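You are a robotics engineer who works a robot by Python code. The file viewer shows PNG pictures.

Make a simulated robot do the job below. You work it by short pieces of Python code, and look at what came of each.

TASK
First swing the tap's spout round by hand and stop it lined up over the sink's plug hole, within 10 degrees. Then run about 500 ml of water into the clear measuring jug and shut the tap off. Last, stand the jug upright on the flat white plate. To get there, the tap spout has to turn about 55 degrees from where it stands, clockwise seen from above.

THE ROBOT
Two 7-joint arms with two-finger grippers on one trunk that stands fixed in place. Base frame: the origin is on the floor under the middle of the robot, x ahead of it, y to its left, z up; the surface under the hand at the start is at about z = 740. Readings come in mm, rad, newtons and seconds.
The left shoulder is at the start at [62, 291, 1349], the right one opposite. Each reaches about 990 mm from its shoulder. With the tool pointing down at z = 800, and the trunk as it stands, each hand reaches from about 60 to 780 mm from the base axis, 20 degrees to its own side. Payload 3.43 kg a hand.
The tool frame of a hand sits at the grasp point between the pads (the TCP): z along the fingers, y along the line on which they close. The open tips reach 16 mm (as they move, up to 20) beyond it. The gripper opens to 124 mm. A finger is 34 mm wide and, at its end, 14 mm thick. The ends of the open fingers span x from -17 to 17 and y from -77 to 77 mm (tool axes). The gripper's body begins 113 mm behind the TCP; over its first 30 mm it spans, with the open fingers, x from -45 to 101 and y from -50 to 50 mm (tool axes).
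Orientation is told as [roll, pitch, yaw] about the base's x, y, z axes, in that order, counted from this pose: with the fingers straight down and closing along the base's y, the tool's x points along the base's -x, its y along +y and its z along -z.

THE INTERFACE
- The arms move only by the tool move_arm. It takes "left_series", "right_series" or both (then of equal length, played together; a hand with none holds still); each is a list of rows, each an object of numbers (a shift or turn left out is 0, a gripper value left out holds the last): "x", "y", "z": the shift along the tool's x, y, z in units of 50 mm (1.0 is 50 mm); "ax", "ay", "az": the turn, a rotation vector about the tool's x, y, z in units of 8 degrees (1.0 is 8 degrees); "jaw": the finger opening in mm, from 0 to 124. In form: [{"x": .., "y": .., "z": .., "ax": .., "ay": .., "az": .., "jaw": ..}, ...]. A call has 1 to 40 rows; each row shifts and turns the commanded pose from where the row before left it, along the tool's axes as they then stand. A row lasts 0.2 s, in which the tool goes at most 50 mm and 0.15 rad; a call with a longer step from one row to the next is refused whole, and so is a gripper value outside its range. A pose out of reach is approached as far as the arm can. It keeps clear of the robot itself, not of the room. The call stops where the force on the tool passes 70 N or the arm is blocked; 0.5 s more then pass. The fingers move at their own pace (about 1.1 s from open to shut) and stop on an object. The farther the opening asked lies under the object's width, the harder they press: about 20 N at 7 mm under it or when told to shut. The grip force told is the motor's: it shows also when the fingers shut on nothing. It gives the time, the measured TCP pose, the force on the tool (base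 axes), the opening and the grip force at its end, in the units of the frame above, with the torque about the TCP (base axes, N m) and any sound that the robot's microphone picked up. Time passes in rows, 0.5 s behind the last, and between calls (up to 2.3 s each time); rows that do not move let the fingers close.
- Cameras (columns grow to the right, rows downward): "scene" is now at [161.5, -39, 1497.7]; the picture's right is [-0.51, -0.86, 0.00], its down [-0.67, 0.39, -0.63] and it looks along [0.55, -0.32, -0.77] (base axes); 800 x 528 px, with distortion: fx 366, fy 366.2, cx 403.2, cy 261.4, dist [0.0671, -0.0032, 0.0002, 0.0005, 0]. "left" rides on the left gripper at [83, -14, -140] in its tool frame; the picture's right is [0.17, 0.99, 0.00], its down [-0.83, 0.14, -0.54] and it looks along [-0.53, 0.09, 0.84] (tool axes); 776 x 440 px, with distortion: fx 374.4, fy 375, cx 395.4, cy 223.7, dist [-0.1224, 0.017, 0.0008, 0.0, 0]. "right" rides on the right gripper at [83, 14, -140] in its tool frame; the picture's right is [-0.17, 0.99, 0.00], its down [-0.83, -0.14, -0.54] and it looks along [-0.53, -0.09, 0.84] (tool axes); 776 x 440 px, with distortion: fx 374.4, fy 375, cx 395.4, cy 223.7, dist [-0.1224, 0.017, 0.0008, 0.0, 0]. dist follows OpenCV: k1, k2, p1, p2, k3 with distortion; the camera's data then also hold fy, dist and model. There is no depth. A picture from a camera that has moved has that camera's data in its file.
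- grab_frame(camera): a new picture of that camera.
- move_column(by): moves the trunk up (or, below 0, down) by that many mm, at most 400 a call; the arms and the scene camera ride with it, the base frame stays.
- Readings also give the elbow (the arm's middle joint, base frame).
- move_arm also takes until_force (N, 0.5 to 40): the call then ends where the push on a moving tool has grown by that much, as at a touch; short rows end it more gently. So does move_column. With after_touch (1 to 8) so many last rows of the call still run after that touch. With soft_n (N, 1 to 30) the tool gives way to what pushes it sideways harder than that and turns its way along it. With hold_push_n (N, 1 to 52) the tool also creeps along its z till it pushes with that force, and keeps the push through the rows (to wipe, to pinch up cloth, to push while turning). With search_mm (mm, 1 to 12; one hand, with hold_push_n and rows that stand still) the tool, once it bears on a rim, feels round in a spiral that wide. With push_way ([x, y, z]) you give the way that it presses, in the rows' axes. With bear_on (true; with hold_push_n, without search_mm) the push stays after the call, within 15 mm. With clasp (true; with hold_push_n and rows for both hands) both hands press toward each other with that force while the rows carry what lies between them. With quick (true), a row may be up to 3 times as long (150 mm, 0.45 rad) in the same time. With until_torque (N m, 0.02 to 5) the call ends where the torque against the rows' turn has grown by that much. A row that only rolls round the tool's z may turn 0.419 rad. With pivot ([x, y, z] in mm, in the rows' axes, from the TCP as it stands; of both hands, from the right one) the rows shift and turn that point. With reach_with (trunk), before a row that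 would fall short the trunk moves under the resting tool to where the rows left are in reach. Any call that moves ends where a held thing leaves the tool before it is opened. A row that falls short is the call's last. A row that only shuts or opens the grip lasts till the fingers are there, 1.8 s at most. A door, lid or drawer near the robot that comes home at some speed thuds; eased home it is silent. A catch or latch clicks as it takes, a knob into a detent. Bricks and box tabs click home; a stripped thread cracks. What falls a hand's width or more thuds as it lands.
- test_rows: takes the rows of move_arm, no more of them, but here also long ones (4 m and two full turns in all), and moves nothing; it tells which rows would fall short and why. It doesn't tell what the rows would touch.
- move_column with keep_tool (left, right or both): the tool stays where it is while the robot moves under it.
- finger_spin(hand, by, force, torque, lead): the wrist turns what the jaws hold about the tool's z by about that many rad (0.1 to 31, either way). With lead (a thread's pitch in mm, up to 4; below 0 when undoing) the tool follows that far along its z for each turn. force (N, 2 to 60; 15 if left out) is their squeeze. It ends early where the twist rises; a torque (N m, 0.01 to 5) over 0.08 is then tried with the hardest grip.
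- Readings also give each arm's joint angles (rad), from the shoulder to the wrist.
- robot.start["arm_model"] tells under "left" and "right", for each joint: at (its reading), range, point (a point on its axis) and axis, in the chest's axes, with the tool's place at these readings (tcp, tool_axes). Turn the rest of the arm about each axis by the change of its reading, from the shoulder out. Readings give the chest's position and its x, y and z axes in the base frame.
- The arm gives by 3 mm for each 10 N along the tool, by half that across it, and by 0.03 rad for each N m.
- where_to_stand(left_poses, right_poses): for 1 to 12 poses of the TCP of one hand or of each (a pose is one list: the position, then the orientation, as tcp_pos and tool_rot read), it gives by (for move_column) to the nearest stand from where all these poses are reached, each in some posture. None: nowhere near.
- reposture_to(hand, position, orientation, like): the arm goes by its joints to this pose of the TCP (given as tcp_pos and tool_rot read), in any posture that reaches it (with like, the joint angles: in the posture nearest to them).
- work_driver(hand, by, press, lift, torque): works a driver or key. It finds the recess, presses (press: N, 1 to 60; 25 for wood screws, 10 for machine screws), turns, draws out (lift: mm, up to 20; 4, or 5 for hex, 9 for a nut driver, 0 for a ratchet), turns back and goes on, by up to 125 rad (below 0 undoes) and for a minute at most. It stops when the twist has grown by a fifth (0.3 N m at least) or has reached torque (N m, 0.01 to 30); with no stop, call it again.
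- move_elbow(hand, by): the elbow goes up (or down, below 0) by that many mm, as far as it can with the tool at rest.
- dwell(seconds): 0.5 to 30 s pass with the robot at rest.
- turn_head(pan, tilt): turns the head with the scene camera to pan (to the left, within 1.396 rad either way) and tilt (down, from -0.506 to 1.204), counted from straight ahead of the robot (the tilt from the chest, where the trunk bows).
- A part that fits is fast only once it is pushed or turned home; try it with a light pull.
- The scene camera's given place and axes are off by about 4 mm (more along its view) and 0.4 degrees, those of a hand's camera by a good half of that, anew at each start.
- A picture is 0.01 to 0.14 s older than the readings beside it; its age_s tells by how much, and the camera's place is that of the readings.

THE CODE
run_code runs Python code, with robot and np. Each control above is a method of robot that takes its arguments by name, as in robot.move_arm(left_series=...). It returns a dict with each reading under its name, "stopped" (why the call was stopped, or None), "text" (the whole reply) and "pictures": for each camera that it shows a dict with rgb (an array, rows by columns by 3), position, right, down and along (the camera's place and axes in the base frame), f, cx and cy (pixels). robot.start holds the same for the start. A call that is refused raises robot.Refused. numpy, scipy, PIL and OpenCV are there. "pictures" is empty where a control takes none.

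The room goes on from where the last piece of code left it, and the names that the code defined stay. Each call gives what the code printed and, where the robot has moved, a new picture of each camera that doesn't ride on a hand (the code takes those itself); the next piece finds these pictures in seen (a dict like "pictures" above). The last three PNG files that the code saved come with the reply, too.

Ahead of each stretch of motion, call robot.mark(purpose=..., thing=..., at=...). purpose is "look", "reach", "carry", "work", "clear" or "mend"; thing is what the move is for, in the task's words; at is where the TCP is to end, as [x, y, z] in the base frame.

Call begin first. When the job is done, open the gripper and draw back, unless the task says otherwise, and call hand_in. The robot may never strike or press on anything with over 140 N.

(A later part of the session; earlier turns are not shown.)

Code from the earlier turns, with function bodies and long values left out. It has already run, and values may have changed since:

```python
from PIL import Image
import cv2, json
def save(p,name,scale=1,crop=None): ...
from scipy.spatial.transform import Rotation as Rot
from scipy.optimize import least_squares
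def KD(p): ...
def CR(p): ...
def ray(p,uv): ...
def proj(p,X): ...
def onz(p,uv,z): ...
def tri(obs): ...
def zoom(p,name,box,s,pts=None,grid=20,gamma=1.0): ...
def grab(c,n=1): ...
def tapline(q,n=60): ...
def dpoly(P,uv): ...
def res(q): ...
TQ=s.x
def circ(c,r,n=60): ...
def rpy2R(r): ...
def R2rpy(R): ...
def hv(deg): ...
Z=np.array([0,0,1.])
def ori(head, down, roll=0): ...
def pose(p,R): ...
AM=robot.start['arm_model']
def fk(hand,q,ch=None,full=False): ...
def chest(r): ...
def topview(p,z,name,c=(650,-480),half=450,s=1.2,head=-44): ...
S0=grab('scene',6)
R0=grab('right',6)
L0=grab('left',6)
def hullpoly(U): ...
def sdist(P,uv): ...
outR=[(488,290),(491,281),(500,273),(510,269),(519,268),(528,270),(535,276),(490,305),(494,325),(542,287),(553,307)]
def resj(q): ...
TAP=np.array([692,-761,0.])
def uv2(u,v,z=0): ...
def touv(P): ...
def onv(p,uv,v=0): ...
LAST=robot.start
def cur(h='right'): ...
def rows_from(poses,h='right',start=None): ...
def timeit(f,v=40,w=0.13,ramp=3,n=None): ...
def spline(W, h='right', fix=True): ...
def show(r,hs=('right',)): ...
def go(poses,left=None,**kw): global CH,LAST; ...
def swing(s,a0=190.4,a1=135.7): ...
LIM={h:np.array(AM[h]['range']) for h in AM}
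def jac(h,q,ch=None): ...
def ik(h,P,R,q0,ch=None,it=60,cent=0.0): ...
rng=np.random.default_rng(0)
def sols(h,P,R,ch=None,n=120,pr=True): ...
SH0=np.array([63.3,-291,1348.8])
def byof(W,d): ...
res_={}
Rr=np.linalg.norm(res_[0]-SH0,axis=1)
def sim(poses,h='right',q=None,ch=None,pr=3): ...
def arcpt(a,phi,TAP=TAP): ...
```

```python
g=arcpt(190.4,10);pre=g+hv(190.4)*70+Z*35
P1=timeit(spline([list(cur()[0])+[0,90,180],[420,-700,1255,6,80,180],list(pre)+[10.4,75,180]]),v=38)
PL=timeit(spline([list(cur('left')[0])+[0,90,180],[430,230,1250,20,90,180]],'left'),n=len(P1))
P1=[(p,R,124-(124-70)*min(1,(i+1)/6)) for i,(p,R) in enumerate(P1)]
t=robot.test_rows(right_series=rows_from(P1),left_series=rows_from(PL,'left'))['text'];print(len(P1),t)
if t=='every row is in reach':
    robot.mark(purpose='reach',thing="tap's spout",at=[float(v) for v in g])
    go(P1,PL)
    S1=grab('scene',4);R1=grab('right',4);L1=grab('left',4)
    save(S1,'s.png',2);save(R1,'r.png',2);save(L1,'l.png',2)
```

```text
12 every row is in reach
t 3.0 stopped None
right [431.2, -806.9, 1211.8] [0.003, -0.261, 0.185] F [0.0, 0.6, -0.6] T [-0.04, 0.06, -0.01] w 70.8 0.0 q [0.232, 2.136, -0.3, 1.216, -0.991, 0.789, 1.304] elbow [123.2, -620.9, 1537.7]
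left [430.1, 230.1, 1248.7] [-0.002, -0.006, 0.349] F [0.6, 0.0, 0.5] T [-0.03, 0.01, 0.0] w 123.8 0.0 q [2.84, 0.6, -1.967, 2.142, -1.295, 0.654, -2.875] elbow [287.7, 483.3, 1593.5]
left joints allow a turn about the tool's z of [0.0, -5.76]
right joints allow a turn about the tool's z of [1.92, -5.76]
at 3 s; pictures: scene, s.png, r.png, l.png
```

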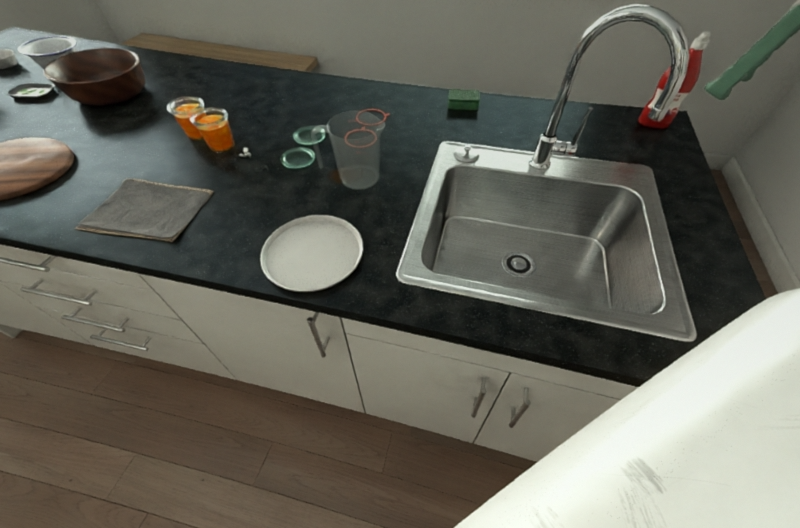

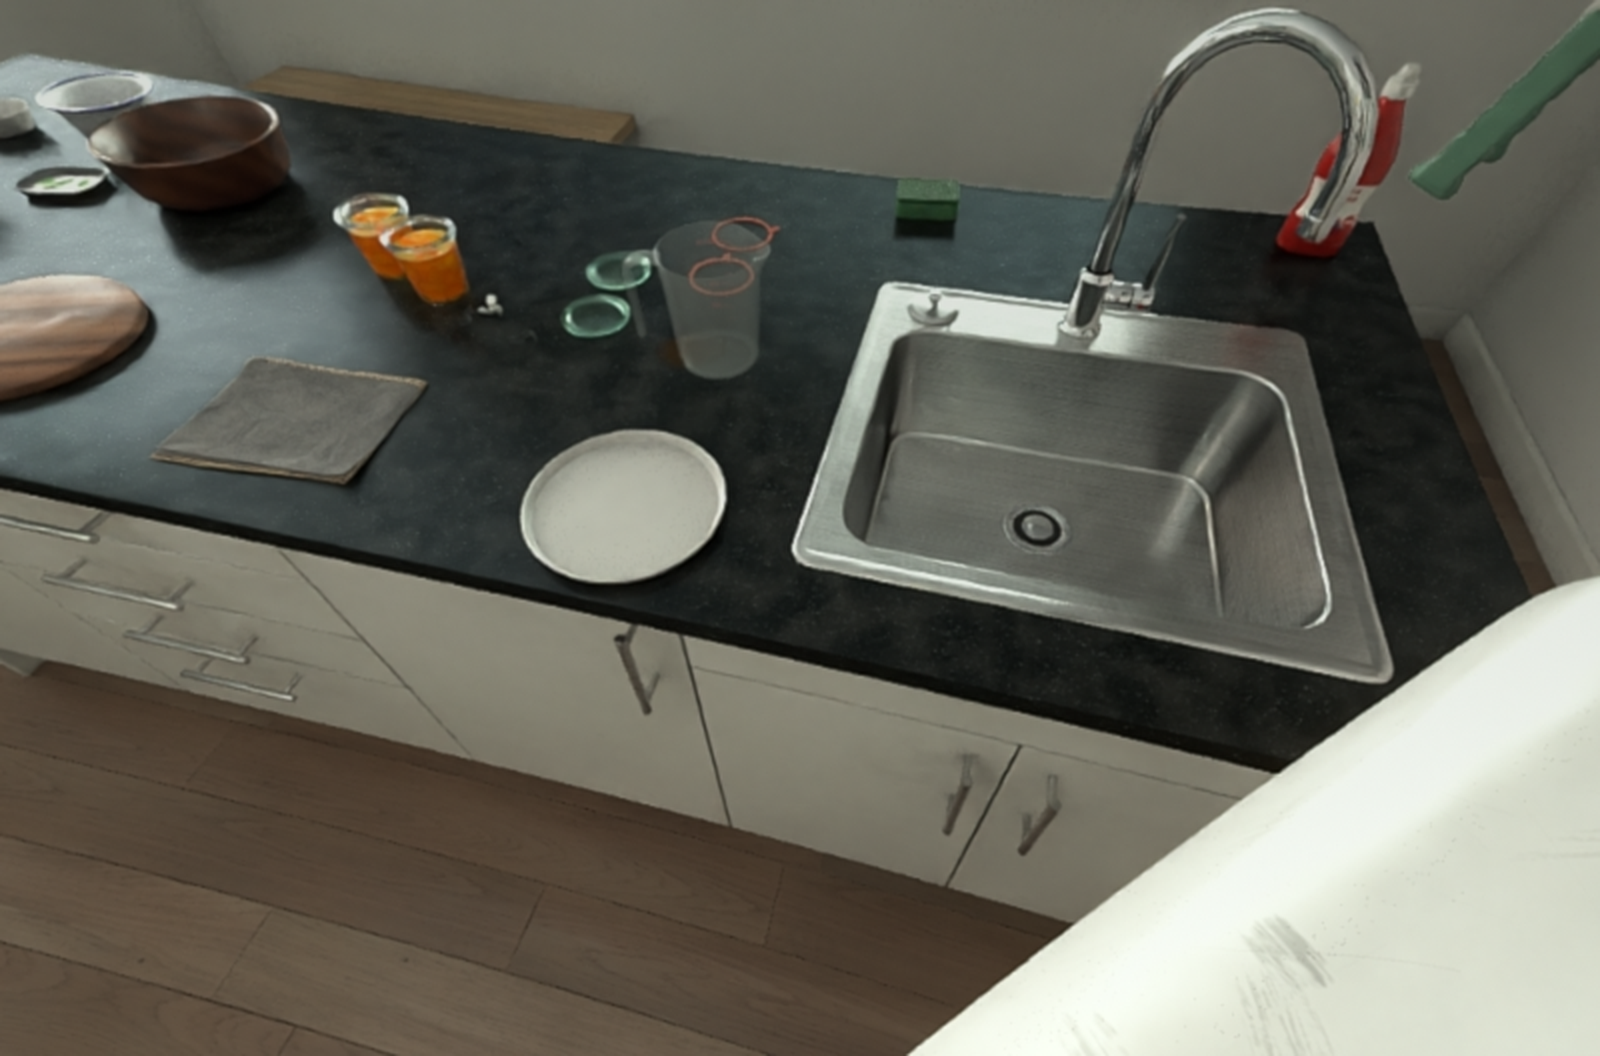

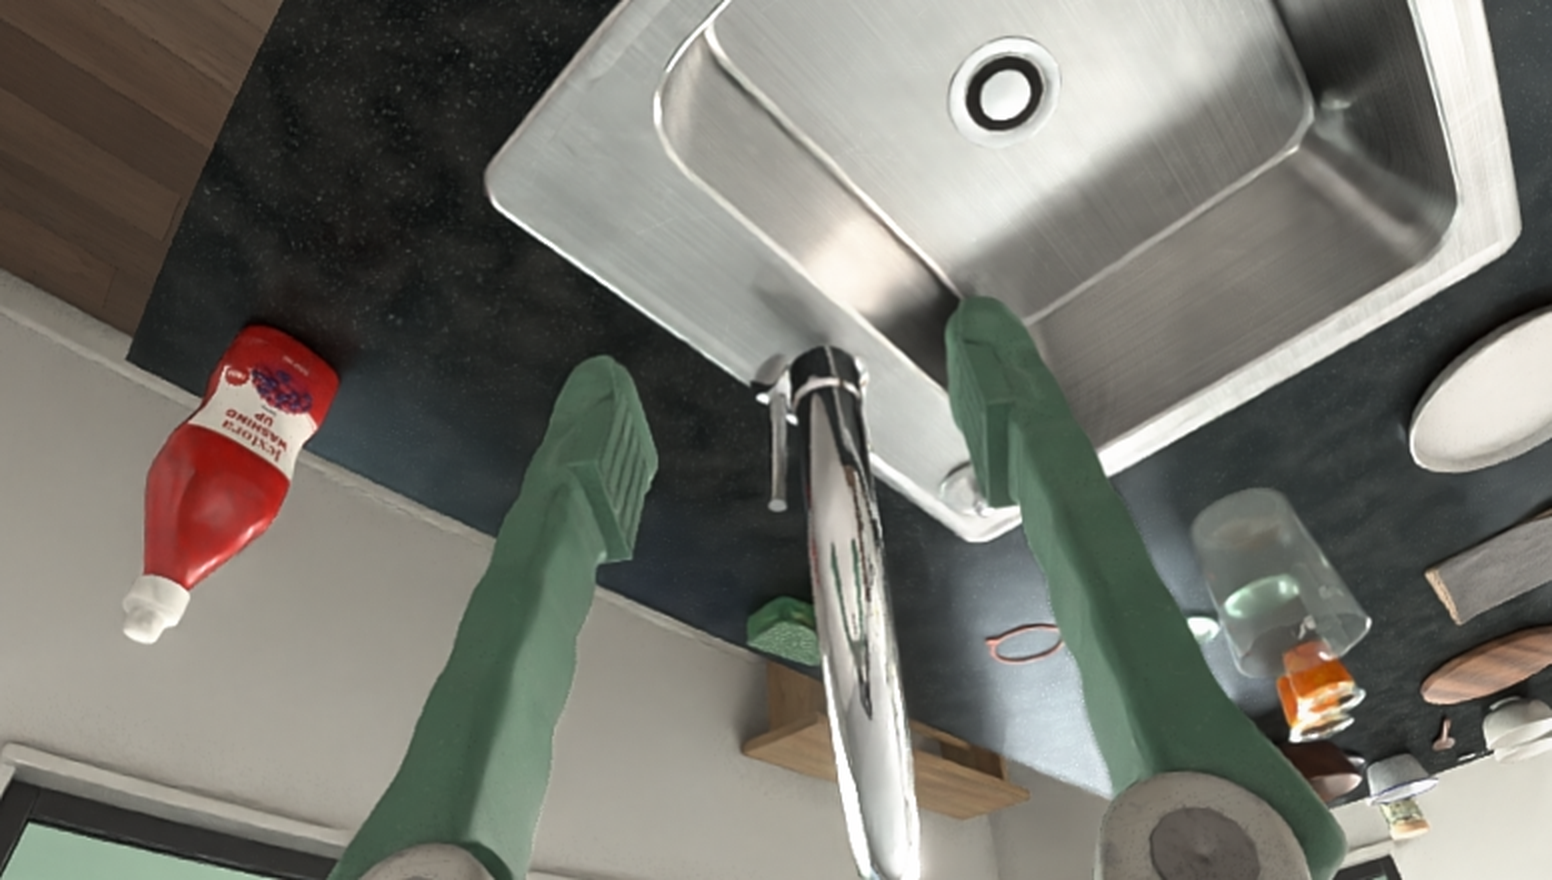

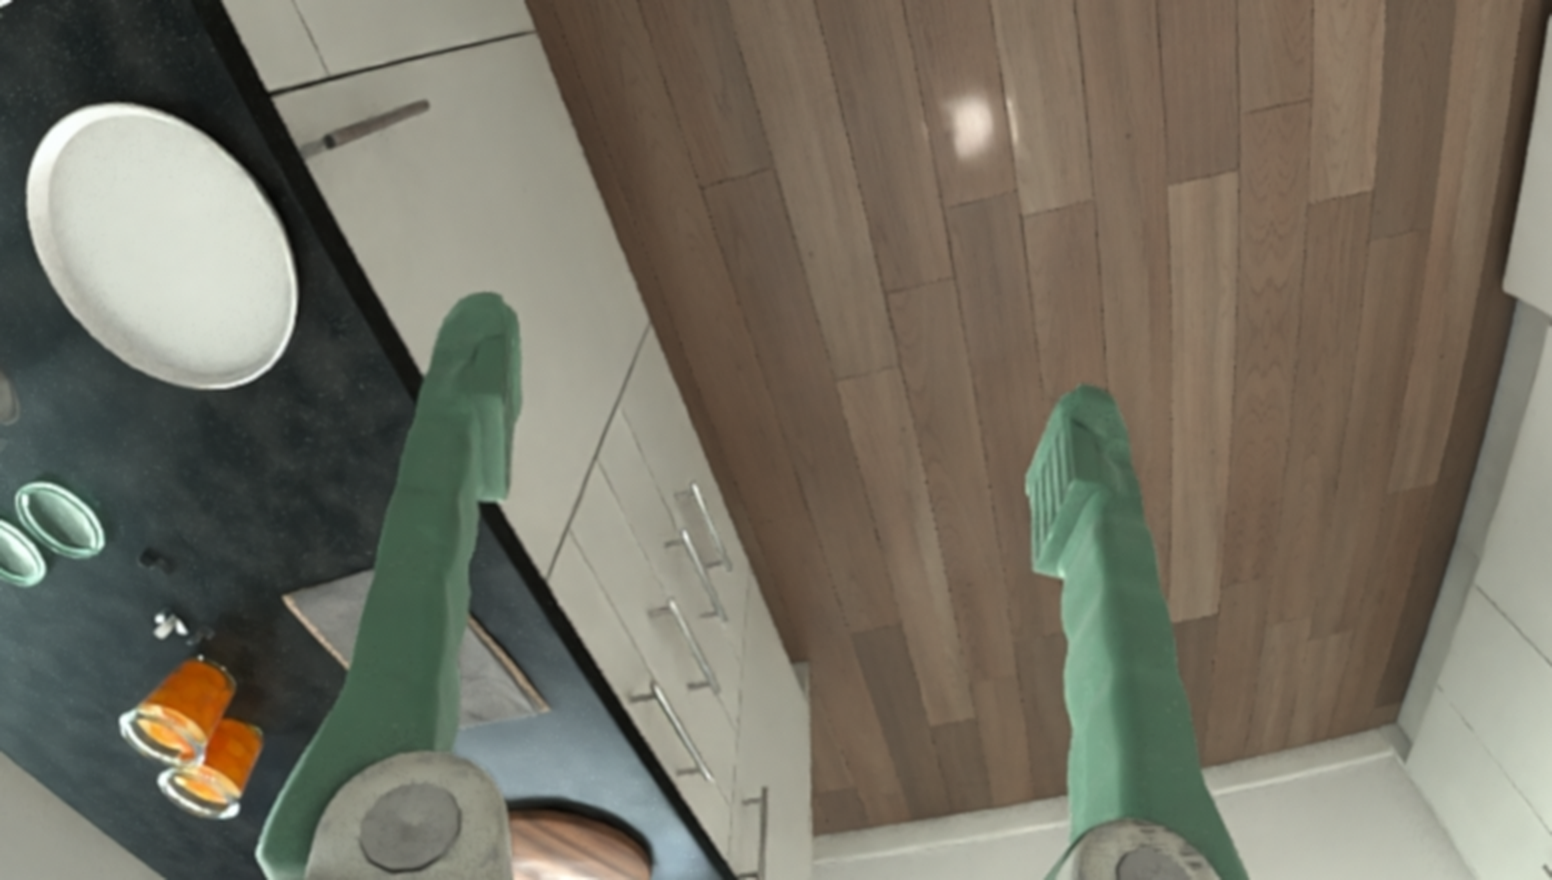

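```python
zoom(R1,'a.png',(340,150,500,440),4,proj(R1,tapline(TQ)))
zoom(S1,'b.png',(500,0,730,200),6)
zoom(S1,'c.png',(290,95,410,200),10,gamma=.7)
print('drain',tri([(S0,(518.3,263.3)),(L0,(127.7,96.7)),(R0,(338.3,111.3)),(R1,(501.8,46.3))]))
print('drain',tri([(R0,(338.3,111.3)),(R1,(501.8,46.3))]))
print('lever',tri([(R0,(192,277.3)),(R1,(388.5,252.3))]))
```

```text
drain (array([ 539.791, -612.342,  736.082]), [array([-1.2, -0.3]), array([-1.3, -0.7]), array([ 0.5, -0.1]), array([-0.4, -0.7])])
drain (array([ 539.208, -612.685,  739.742]), [array([-0. ,  0.2]), array([ 0.1, -0.2])])
lever (array([ 637.917, -802.173, 1069.931]), [array([-0.1,  0.2]), array([ 0.1, -0.2])])
at 3 s; pictures: a.png, b.png, c.png
```

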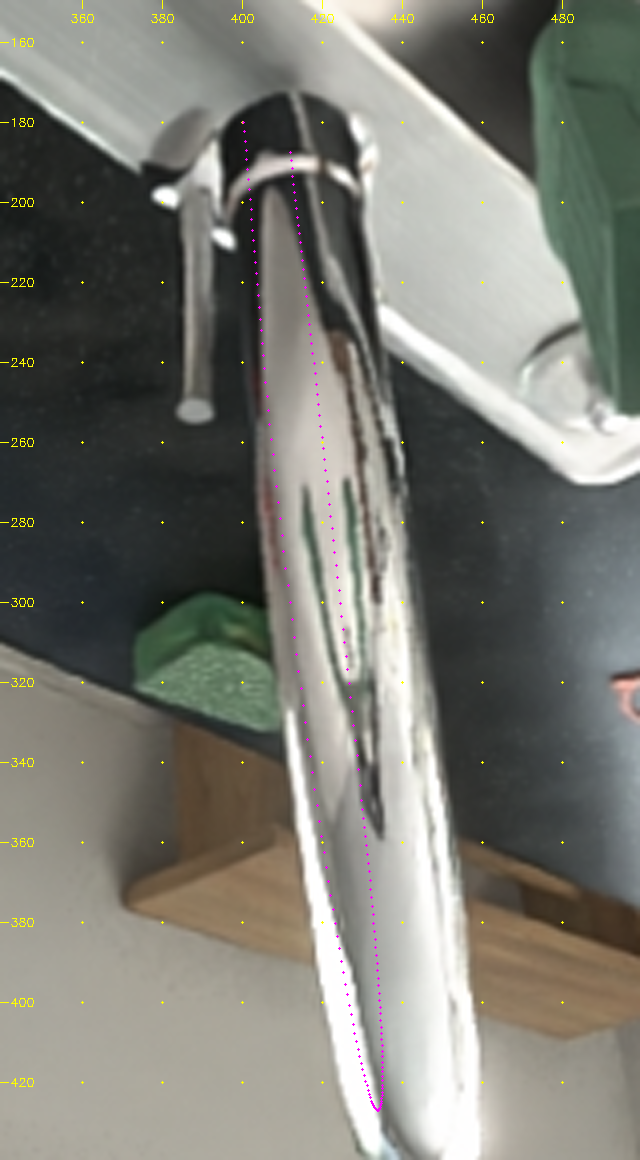

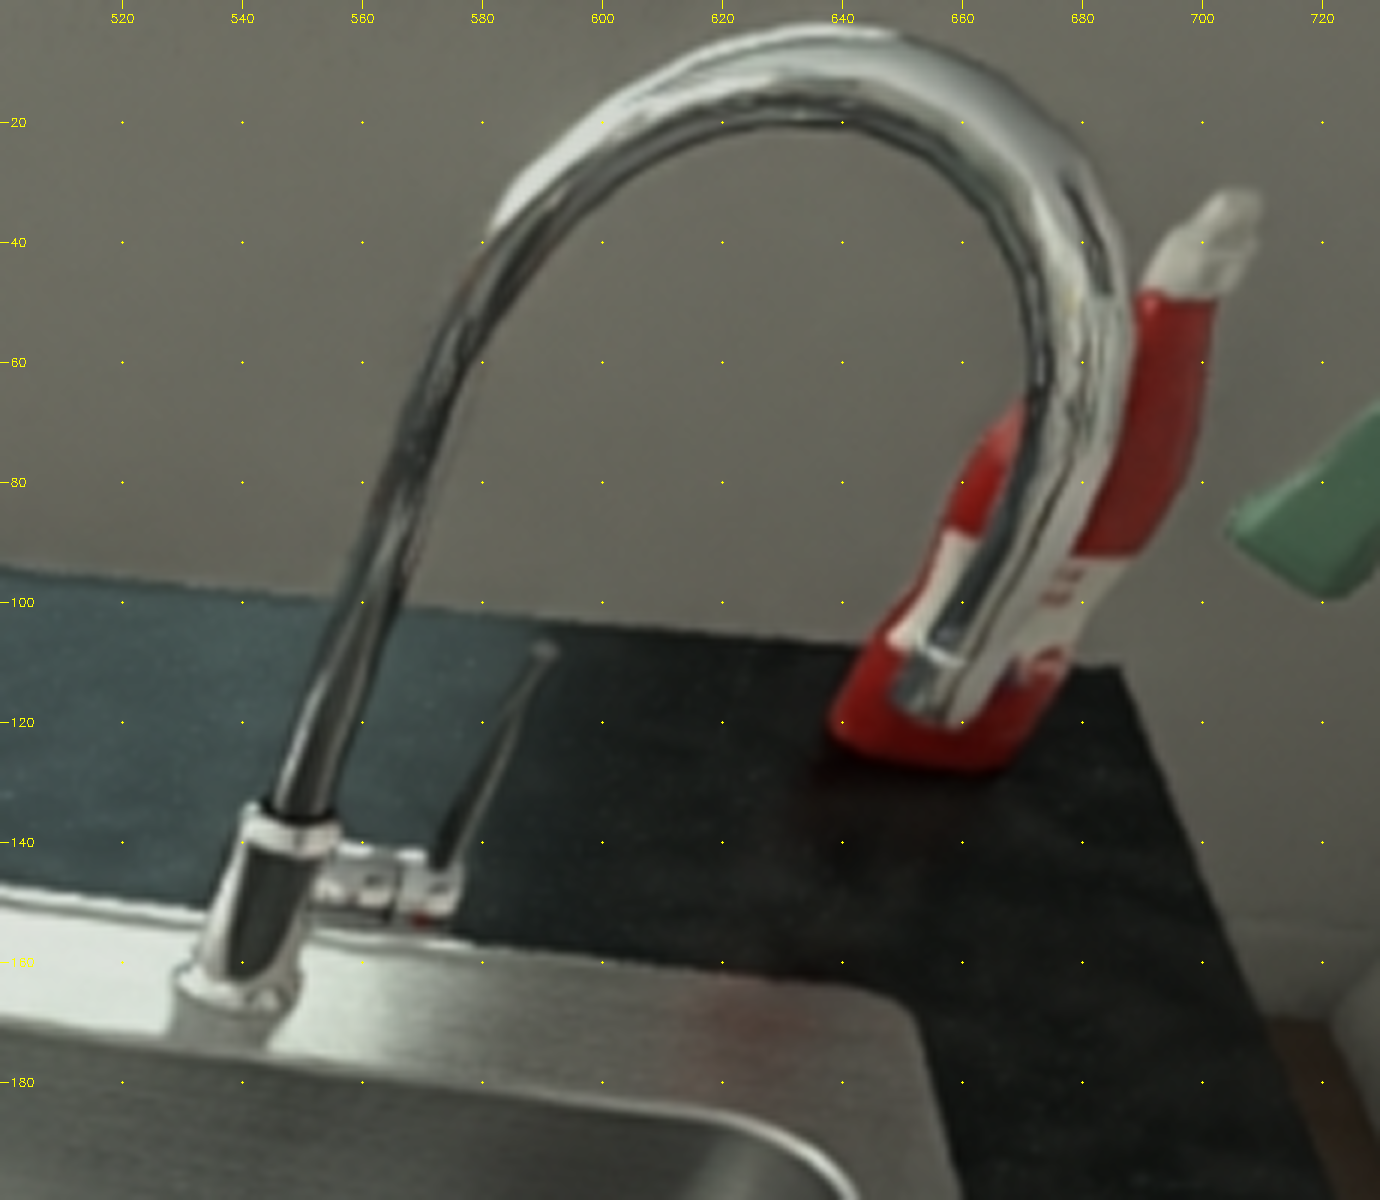

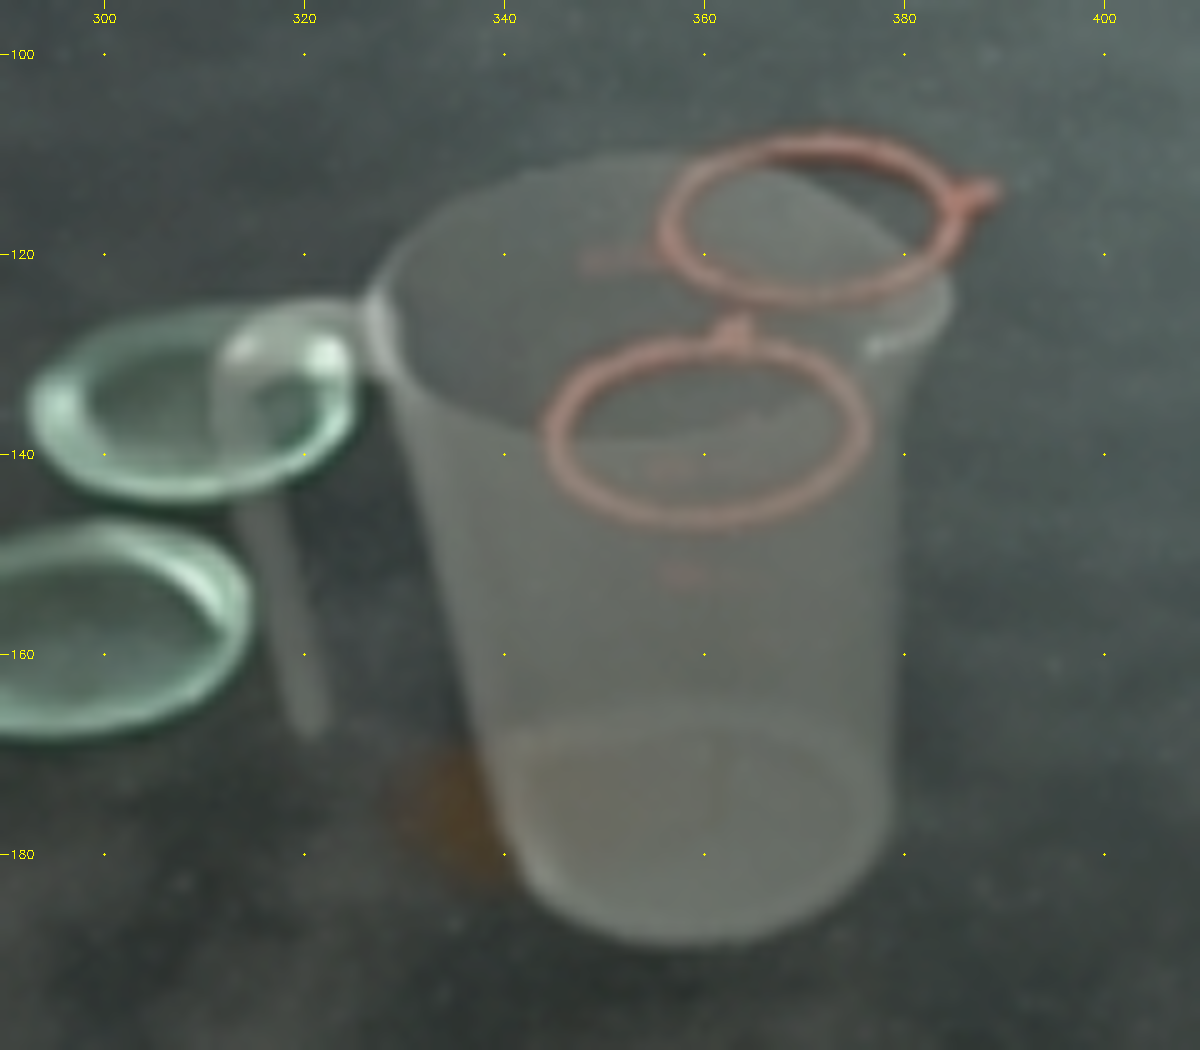

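```python
def adj(p,e):
    R=CR(p); q=dict(p); q['position']=np.array(p['position'])+R@e[:3]
    R=R@cv2.Rodrigues(np.radians(e[3:6]))[0]; q['right'],q['down'],q['along']=R.T; return q
def raydist(p,uv,P):
    o,d=ray(p,uv); Q=P-o; t=Q@d; Q=Q-np.outer(t,d)
    a=Q[:-1];ab=Q[1:]-a; s=np.clip(-(a*ab).sum(1)/((ab*ab).sum(1)+1e-9),0,1); D=np.linalg.norm(a+ab*s[:,None],axis=1); i=D.argmin()
    return D[i],t[i]
PICS={'S0':(S0,0),'S1':(S1,0),'R0':(R0,1),'R1':(R1,1),'L0':(L0,2),'L1':(L1,2)}
PT={'drain':{'S0':(518.3,263.3),'L0':(127.7,96.7),'R0':(338.3,111.3),'R1':(501.8,46.3)},
 'lever':{'S1':(590.3,108),'R0':(192,277.3),'R1':(388.2,252.1)},
 'ringtab':{'S1':(388.5,113.7),'R0':(420,372),'L0':(161,336),'R1':(494,321.5)},
 'ring2':{'S1':(360.3,137.5),'R0':(475.7,344.7)},
 'cornerC':{'S1':(686.5,110.5),'R0':(30.5,256.5),'R1':(63,179.5)},
 'lid2':{'S1':(308.7,135.3),'R0':(530,361),'L0':(254.5,354)},
 'lid1':{'S1':(297.5,157.5),'L0':(279,336.5),'L1':(29.5,259.7)},
 'cloth':{'S1':(214,191),'L0':(369.5,342.5),'R0':(662.5,309),'L1':(141,298.5)},
 'cloth2':{'S1':(173,242),'L0':(423.5,311.5),'R0':(727.5,255)},
}
TE={'S1':[(545,133),(554.5,134),(549,118),(560,118),(556,100),(566.5,100),(571,60),(581,39),(600,18),(620,6.5),(637,3.7),(600,32),(620,22),(635,20.7),(650,24),(660,31),(668,44),(671,60),(688.5,60),(684,80),(667,80),(660,95)],
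 'R0':[(100,213),(80,235),(64,262),(60,295),(66,330),(80,360),(120,398),(150,406),(170,402.5),(100,249),(90,275),(89,300),(100,343),(120,367),(140,378),(160,380.5),(180,376),(120,228)],
 'R1':[(400,220),(434,220),(403,260),(440,260),(407,300),(444.5,300),(411.5,340),(450,340),(417,380),(456,380)]}
JR={'R0':[(520,327),(532,324),(542,323),(511,367),(550,365),(560,359),(568,350),(570,338)],
 'S1':[(327,122),(333,115),(343,111.3),(355,109.7),(332,133),(340,137),(350,138.3),(360,137.5)]}
JO={'R0':outR,'S1':[(342,183),(350,187.8),(358,189.2),(367,187.8),(375,183),(379,176),(329,135),(334,155),(339,175),(379.7,150),(379.2,165)],
 'L0':[(238,338),(245,310),(251,288),(240,271),(247,278)],
 'R1':[(595,265),(604,252),(620,245),(635,245),(645,255),(665,283),(607,300)]}
names=list(PT)
def unpack(x): return x[:18].reshape(3,6),x[18:25],x[25:31],x[31:].reshape(-1,3)
def resall(x):
    E,tq,jq,X=unpack(x); C={k:adj(p,E[i]) for k,(p,i) in PICS.items()}
    r=list((E/np.array([[3,3,5,.3,.3,.3],[1.6,1.6,2.5,.17,.17,.17],[1.6,1.6,2.5,.17,.17,.17]])).ravel()*.6)
    for n,P in zip(names,X):
        for k,uv in PT[n].items(): r+=list(proj(C[k],P)[0]-uv)
    T=tapline(tq,30)
    for k,l in TE.items():
        for uv in l:
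            d,t=raydist(C[k],uv,T[60:] if k=='R1' else T); r.append((d-tq[6])/t*370*.6)
    r+=list(proj(C['S1'],T[-1])[0]-(655.5,116))+list(proj(C['R0'],T[-1])[0]-(128,207))+list(proj(C['R1'],T[-1])[0]-(412,185))
    r+=list(proj(C['L0'],T[0]+Z*3)[0]-(30,183))+list(proj(C['S1'],T[0]+Z*3)[0]-(539.2,163.5))
    B=circ(jq[:3],jq[3],60);Tp=circ(jq[:3]+Z*jq[5],jq[4],60)
    for k,l in JR.items(): U=proj(C[k],Tp); r+=[sdist(U,uv) for uv in l]
    for k,l in JO.items(): U=hullpoly(proj(C[k],np.r_[B,Tp])); r+=[sdist(U,uv) for uv in l]
    r.append((jq[2]-X[names.index('cornerC')][2])*.3);r.append((jq[2]+2-X[names.index('ring2')][2])*.3);r.append((jq[2]+2-X[names.index('ringtab')][2])*.3)
    return np.array(r)
x0=np.r_[np.zeros(18),TQ,12,885,-328,902,48,58,147,np.concatenate([tri([(PICS[k][0],uv) for k,uv in PT[n].items()])[0] for n in names])]
s=least_squares(resall,x0,loss='soft_l1',diff_step=None,x_scale='jac',max_nfev=30);XB=s.x
E,tq,jq,X=unpack(XB);print(E,tq,np.degrees(tq[2]),jq,np.sqrt((s.fun**2).mean()));[print(n,P) for n,P in zip(names,X)]
print(np.round(s.fun,1))
print('dir',np.degrees(np.arctan2(X[0][1]-tq[1],X[0][0]-tq[0])),np.hypot(X[0][1]-tq[1],X[0][0]-tq[0]))
```

```text
[[-1.879 -1.983 -3.888  0.042 -0.189  0.108]
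 [ 0.233 -0.312  0.864  0.087  0.14  -0.054]
 [ 0.485 -1.188 -0.755  0.122 -0.027 -0.154]] [ 687.214 -756.863    3.297   95.91  1164.853 1117.25    11.238] 188.8975130585258 [ 881.996 -327.249  907.447   48.251   59.651  146.854] 0.41678191900303396
drain [ 539.309 -610.763  737.184]
lever [ 639.335 -801.201 1067.134]
ringtab [1110.609 -537.778  909.707]
ring2 [1036.891 -405.654  909.776]
cornerC [  654.378 -1290.362   907.503]
lid2 [1116.229 -282.932  912.746]
lid1 [1025.693 -215.999  917.237]
cloth [1004.35     4.694  913.254]
cloth2 [876.513 115.147 913.776]
[-0.4 -0.4 -0.5  0.1 -0.4  0.2  0.1 -0.1  0.2  0.3  0.5 -0.2  0.2 -0.4 -0.2  0.4 -0.1 -0.5  0.2  0.6 -0.3  0.1  0.2  0.2 -0.   0.1  0.3 -0.3  0.2
  0.3 -0.  -0.3 -0.2 -0.1  0.  -0.2 -0.4  1.   0.  -0.9  0.   0.3 -0.   0.2 -0.3 -0.1 -0.4  0.4  0.1 -0.4  0.4  0.1  0.   0.   0.3  0.3  0.2  0.1
  0.1  0.2 -0.  -0.  -0.5 -0.7 -0.5 -1.1 -0.  -0.2  0.1  0.2 -0.1 -1.2  0.4 -0.5 -0.2 -0.3 -0.2  0.1  0.3 -0.1 -0.1 -0.1 -0.7 -0.7 -0.4  0.  -0.2
 -0.2  0.2  0.4  0.2  0.1  0.2  0.2 -0.1  0.1  0.3  0.   0.7 -0.1  0.7  0.1 -0.5 -0.7 -0.   0.5  0.1 -0.4 -0.4 -0.1 -0.7 -0.3  0.1  0.4 -0.6 -0.2
 -0.   0.2  0.1  0.2  0.  -0.3  0.   0.1 -0.2  1.   0.   0.1 -0.6 -0.7  0.6  0.   0.2 -0.6 -0.3  0.1  1.3  0.4  0.  -1.   0.2  0.3  0.1 -0.6  0.2
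  0.5 -0.1 -0.  -0.6 -0.2 -0.3 -0.3 -0.2 -0.  -0.1  0.   0.3  0.4  0.1  0.1 -0.4  0.5 -0.3  0.6 -0.   0.1 -0.  -0.3  0.5 -0.   0.4  0.8  0.6  0.4
  1.6 -0.4 -0.9  0.8 -0.4 -0.2  0.5 -0.  -1.1 -1.  -0.5 -0.4 -0.  -0.1 -0.1]
dir 135.3517634492845 207.89655555199613
at 3 s; pictures: none, as the robot has not moved
```

```python
EC={'scene':E[0].copy(),'right':E[1].copy(),'left':E[2].copy()}
def grabc(c,n=3): return adj(grab(c,n),EC[c])
TAP=np.array([tq[0],tq[1],0]);A0=np.degrees(tq[2]);RG=tq[3]*(1+np.cos(np.radians(10)));ZG=1181
g=TAP+hv(A0)*RG+Z*ZG
P=timeit(spline([list(cur()[0])+[10.4,75,180],list(g)+[A0-180,75,180]]),v=25,ramp=2)
P=[(p,R,j) for (p,R),j in zip(P,np.linspace(66,45,len(P)))]+[(P[-1][0],P[-1][1],18)]
robot.mark(purpose='reach',thing="tap's spout",at=[float(v) for v in g])
go(P)
R2=grabc('right');save(R2,'r.png',1.5)
```

```text
t 5.8 stopped None
right [498.2, -787.1, 1179.6] [-0.004, -0.261, 0.152] F [0.3, -0.5, 0.4] T [0.01, -0.02, -0.02] w 22.5 11.4 q [-0.031, 2.14, -0.084, 1.168, -0.904, 0.747, 1.464] elbow [175.5, -614.4, 1521.7]
right joints allow a turn about the tool's z of [1.92, -5.934]
at 6 s; pictures: scene, r.png
```

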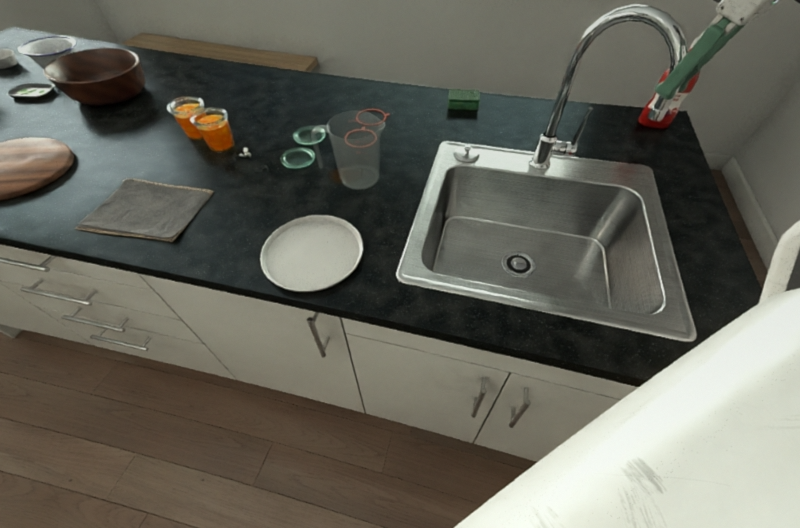

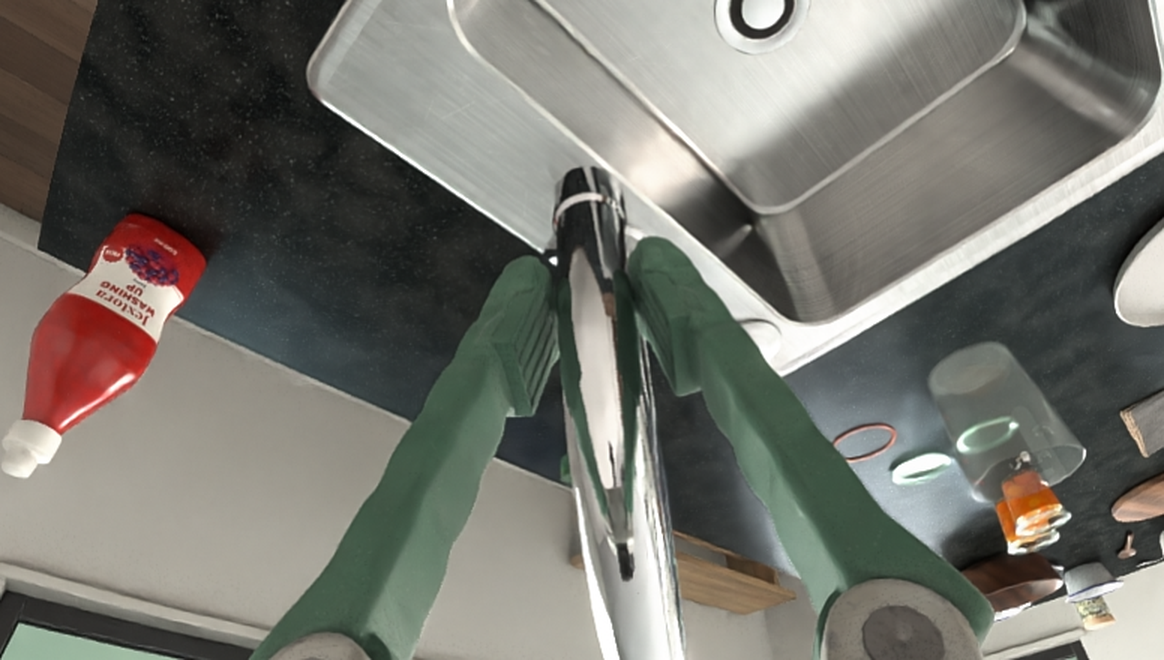

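```python
def arc_about(c,axis,deg,start=None):
    p0,R0_=start or cur()
    def f(s):
        Q=Rot.from_rotvec(np.array(axis)*np.radians(deg)*s).as_matrix()
        return c+Q@(p0-c),Q@R0_
    return f
P=timeit(arc_about(TAP,Z,-54),v=13,ramp=3)
t=robot.test_rows(right_series=rows_from(P))['text'];print(len(P),t)
if t=='every row is in reach':
    robot.mark(purpose='work',thing="tap's spout",at=[float(v) for v in P[-1][0]])
    go(P)
    R3=grabc('right');save(R3,'r.png',2);S3=grabc('scene');save(S3,'s.png',2)
    d=cur()[0]-TAP;print(np.degrees(np.arctan2(d[1],d[0])),np.hypot(d[0],d[1]))
```

```text
17 every row is in reach
t 10.1 stopped None
right [551.4, -621.0, 1180.7] [-0.008, -0.261, -0.789] F [-1.3, 0.5, -3.2] T [0.01, -0.03, -0.09] w 22.5 11.4 q [-0.138, 2.262, 0.321, 1.621, -1.126, 0.311, 2.848] elbow [219.0, -579.8, 1549.7]
right joints allow a turn about the tool's z of [0.175, -5.934]
134.98962414896016 192.10476654589868
at 10 s; pictures: scene, r.png, s.png
```

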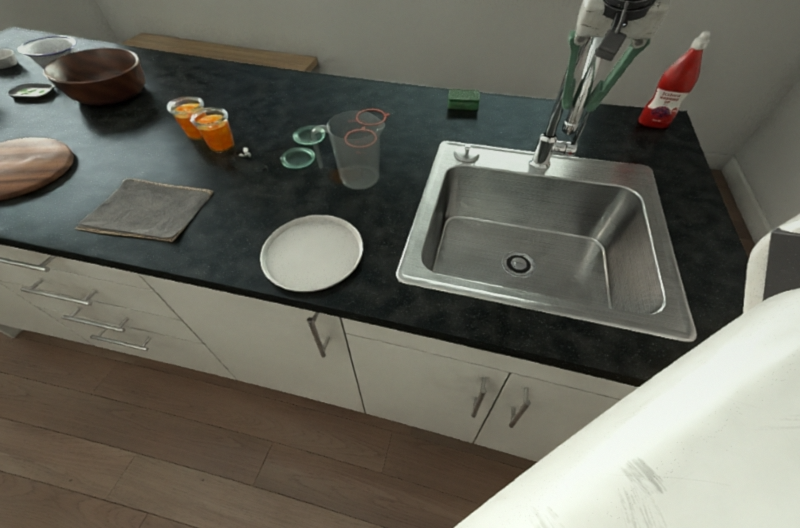

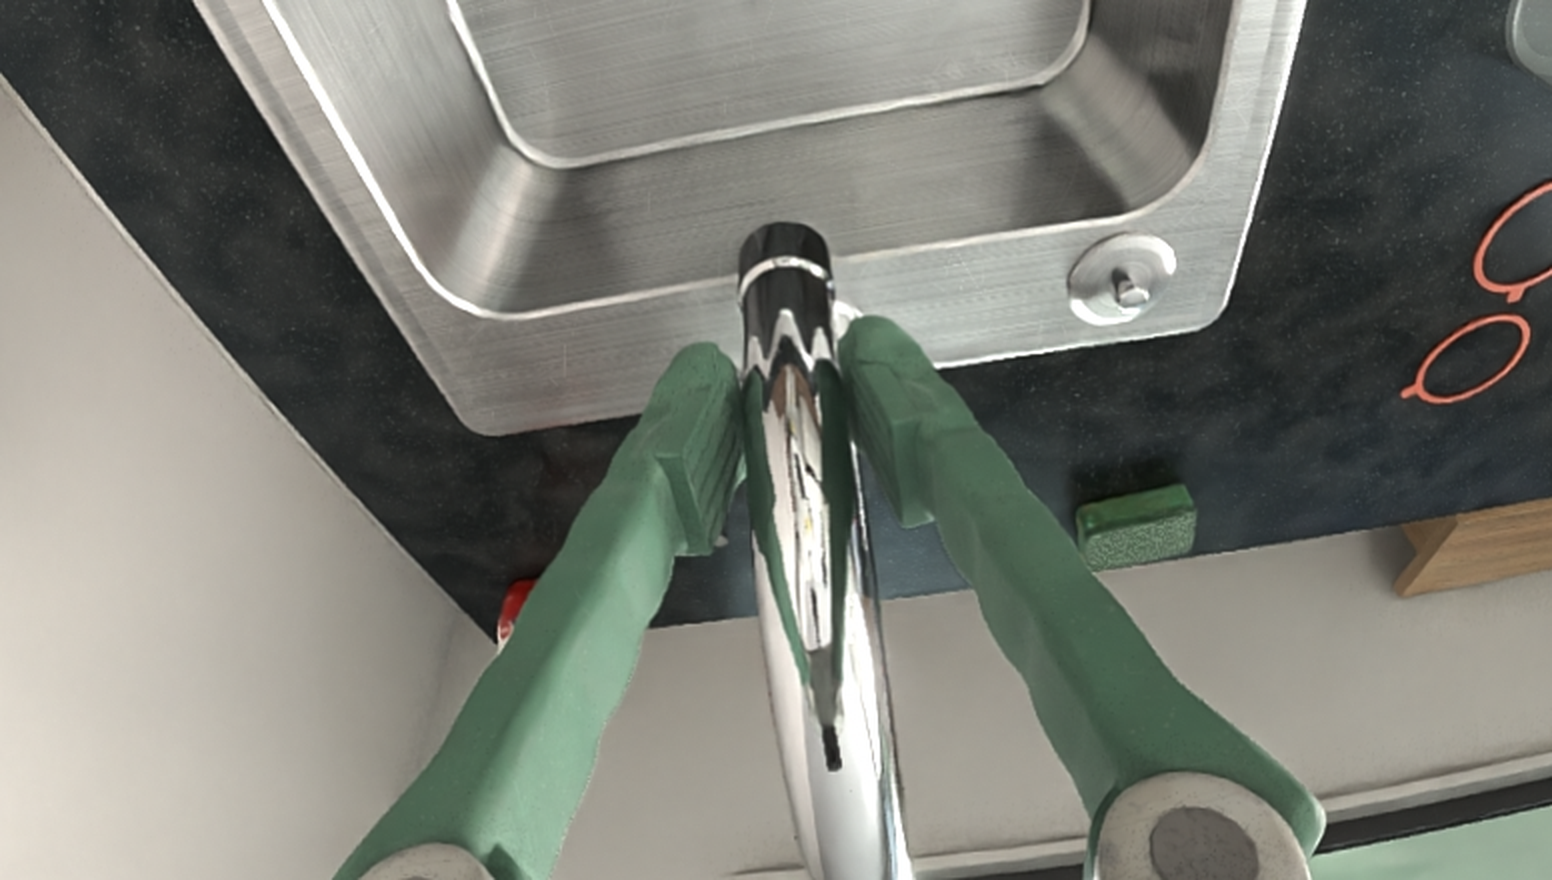

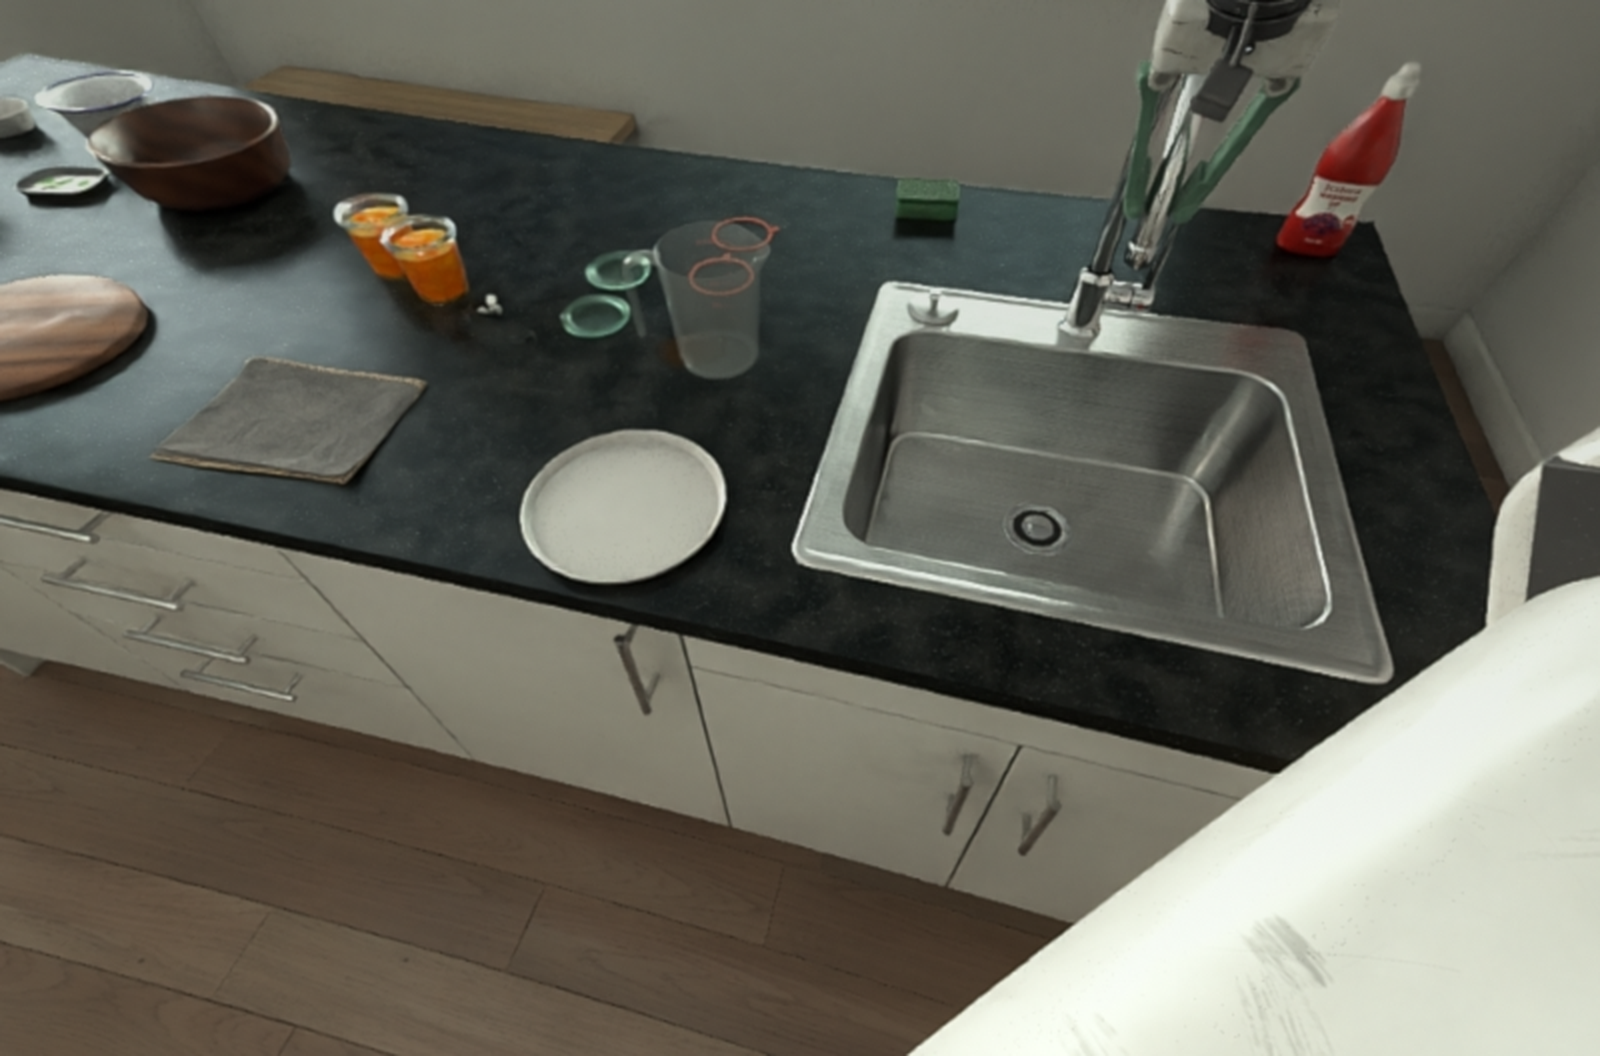

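```python
def toolview(p,tcp,R,name,x=17,s=5):
    ys=np.arange(-110,110,1/s);zs=np.arange(30,-125,-1/s);Y,ZZ=np.meshgrid(ys,zs)
    X=tcp+x*R[:,0]+Y[...,None]*R[:,1]+ZZ[...,None]*R[:,2]
    U=proj(p,X.reshape(-1,3)).reshape(*Y.shape,2).astype(np.float32)
    im=cv2.remap((255*(p['rgb']/255.)**.7).astype(np.uint8),U[...,0],U[...,1],cv2.INTER_CUBIC)
    for y in range(-100,101,10):
        cv2.putText(im,str(y),(int((y+110)*s)-10,12),0,.4,(255,255,0),1)
        for z in range(-120,30,10): cv2.circle(im,(int((y+110)*s),int((30-z)*s)),1,(255,255,0),-1)
    for z in range(-120,30,10): cv2.putText(im,str(z),(2,int((30-z)*s)),0,.4,(255,255,0),1)
    Image.fromarray(im).save(name)
toolview(adj(R0,EC['right']),np.array(robot.start['right_tcp_pos']),rpy2R(robot.start['right_tool_rot']),'a.png')
toolview(R3,*cur(),'b.png')
zoom(S3,'c.png',(540,0,690,140),8,gamma=.8)
```

```text
at 10 s; pictures: a.png, b.png, c.png
```

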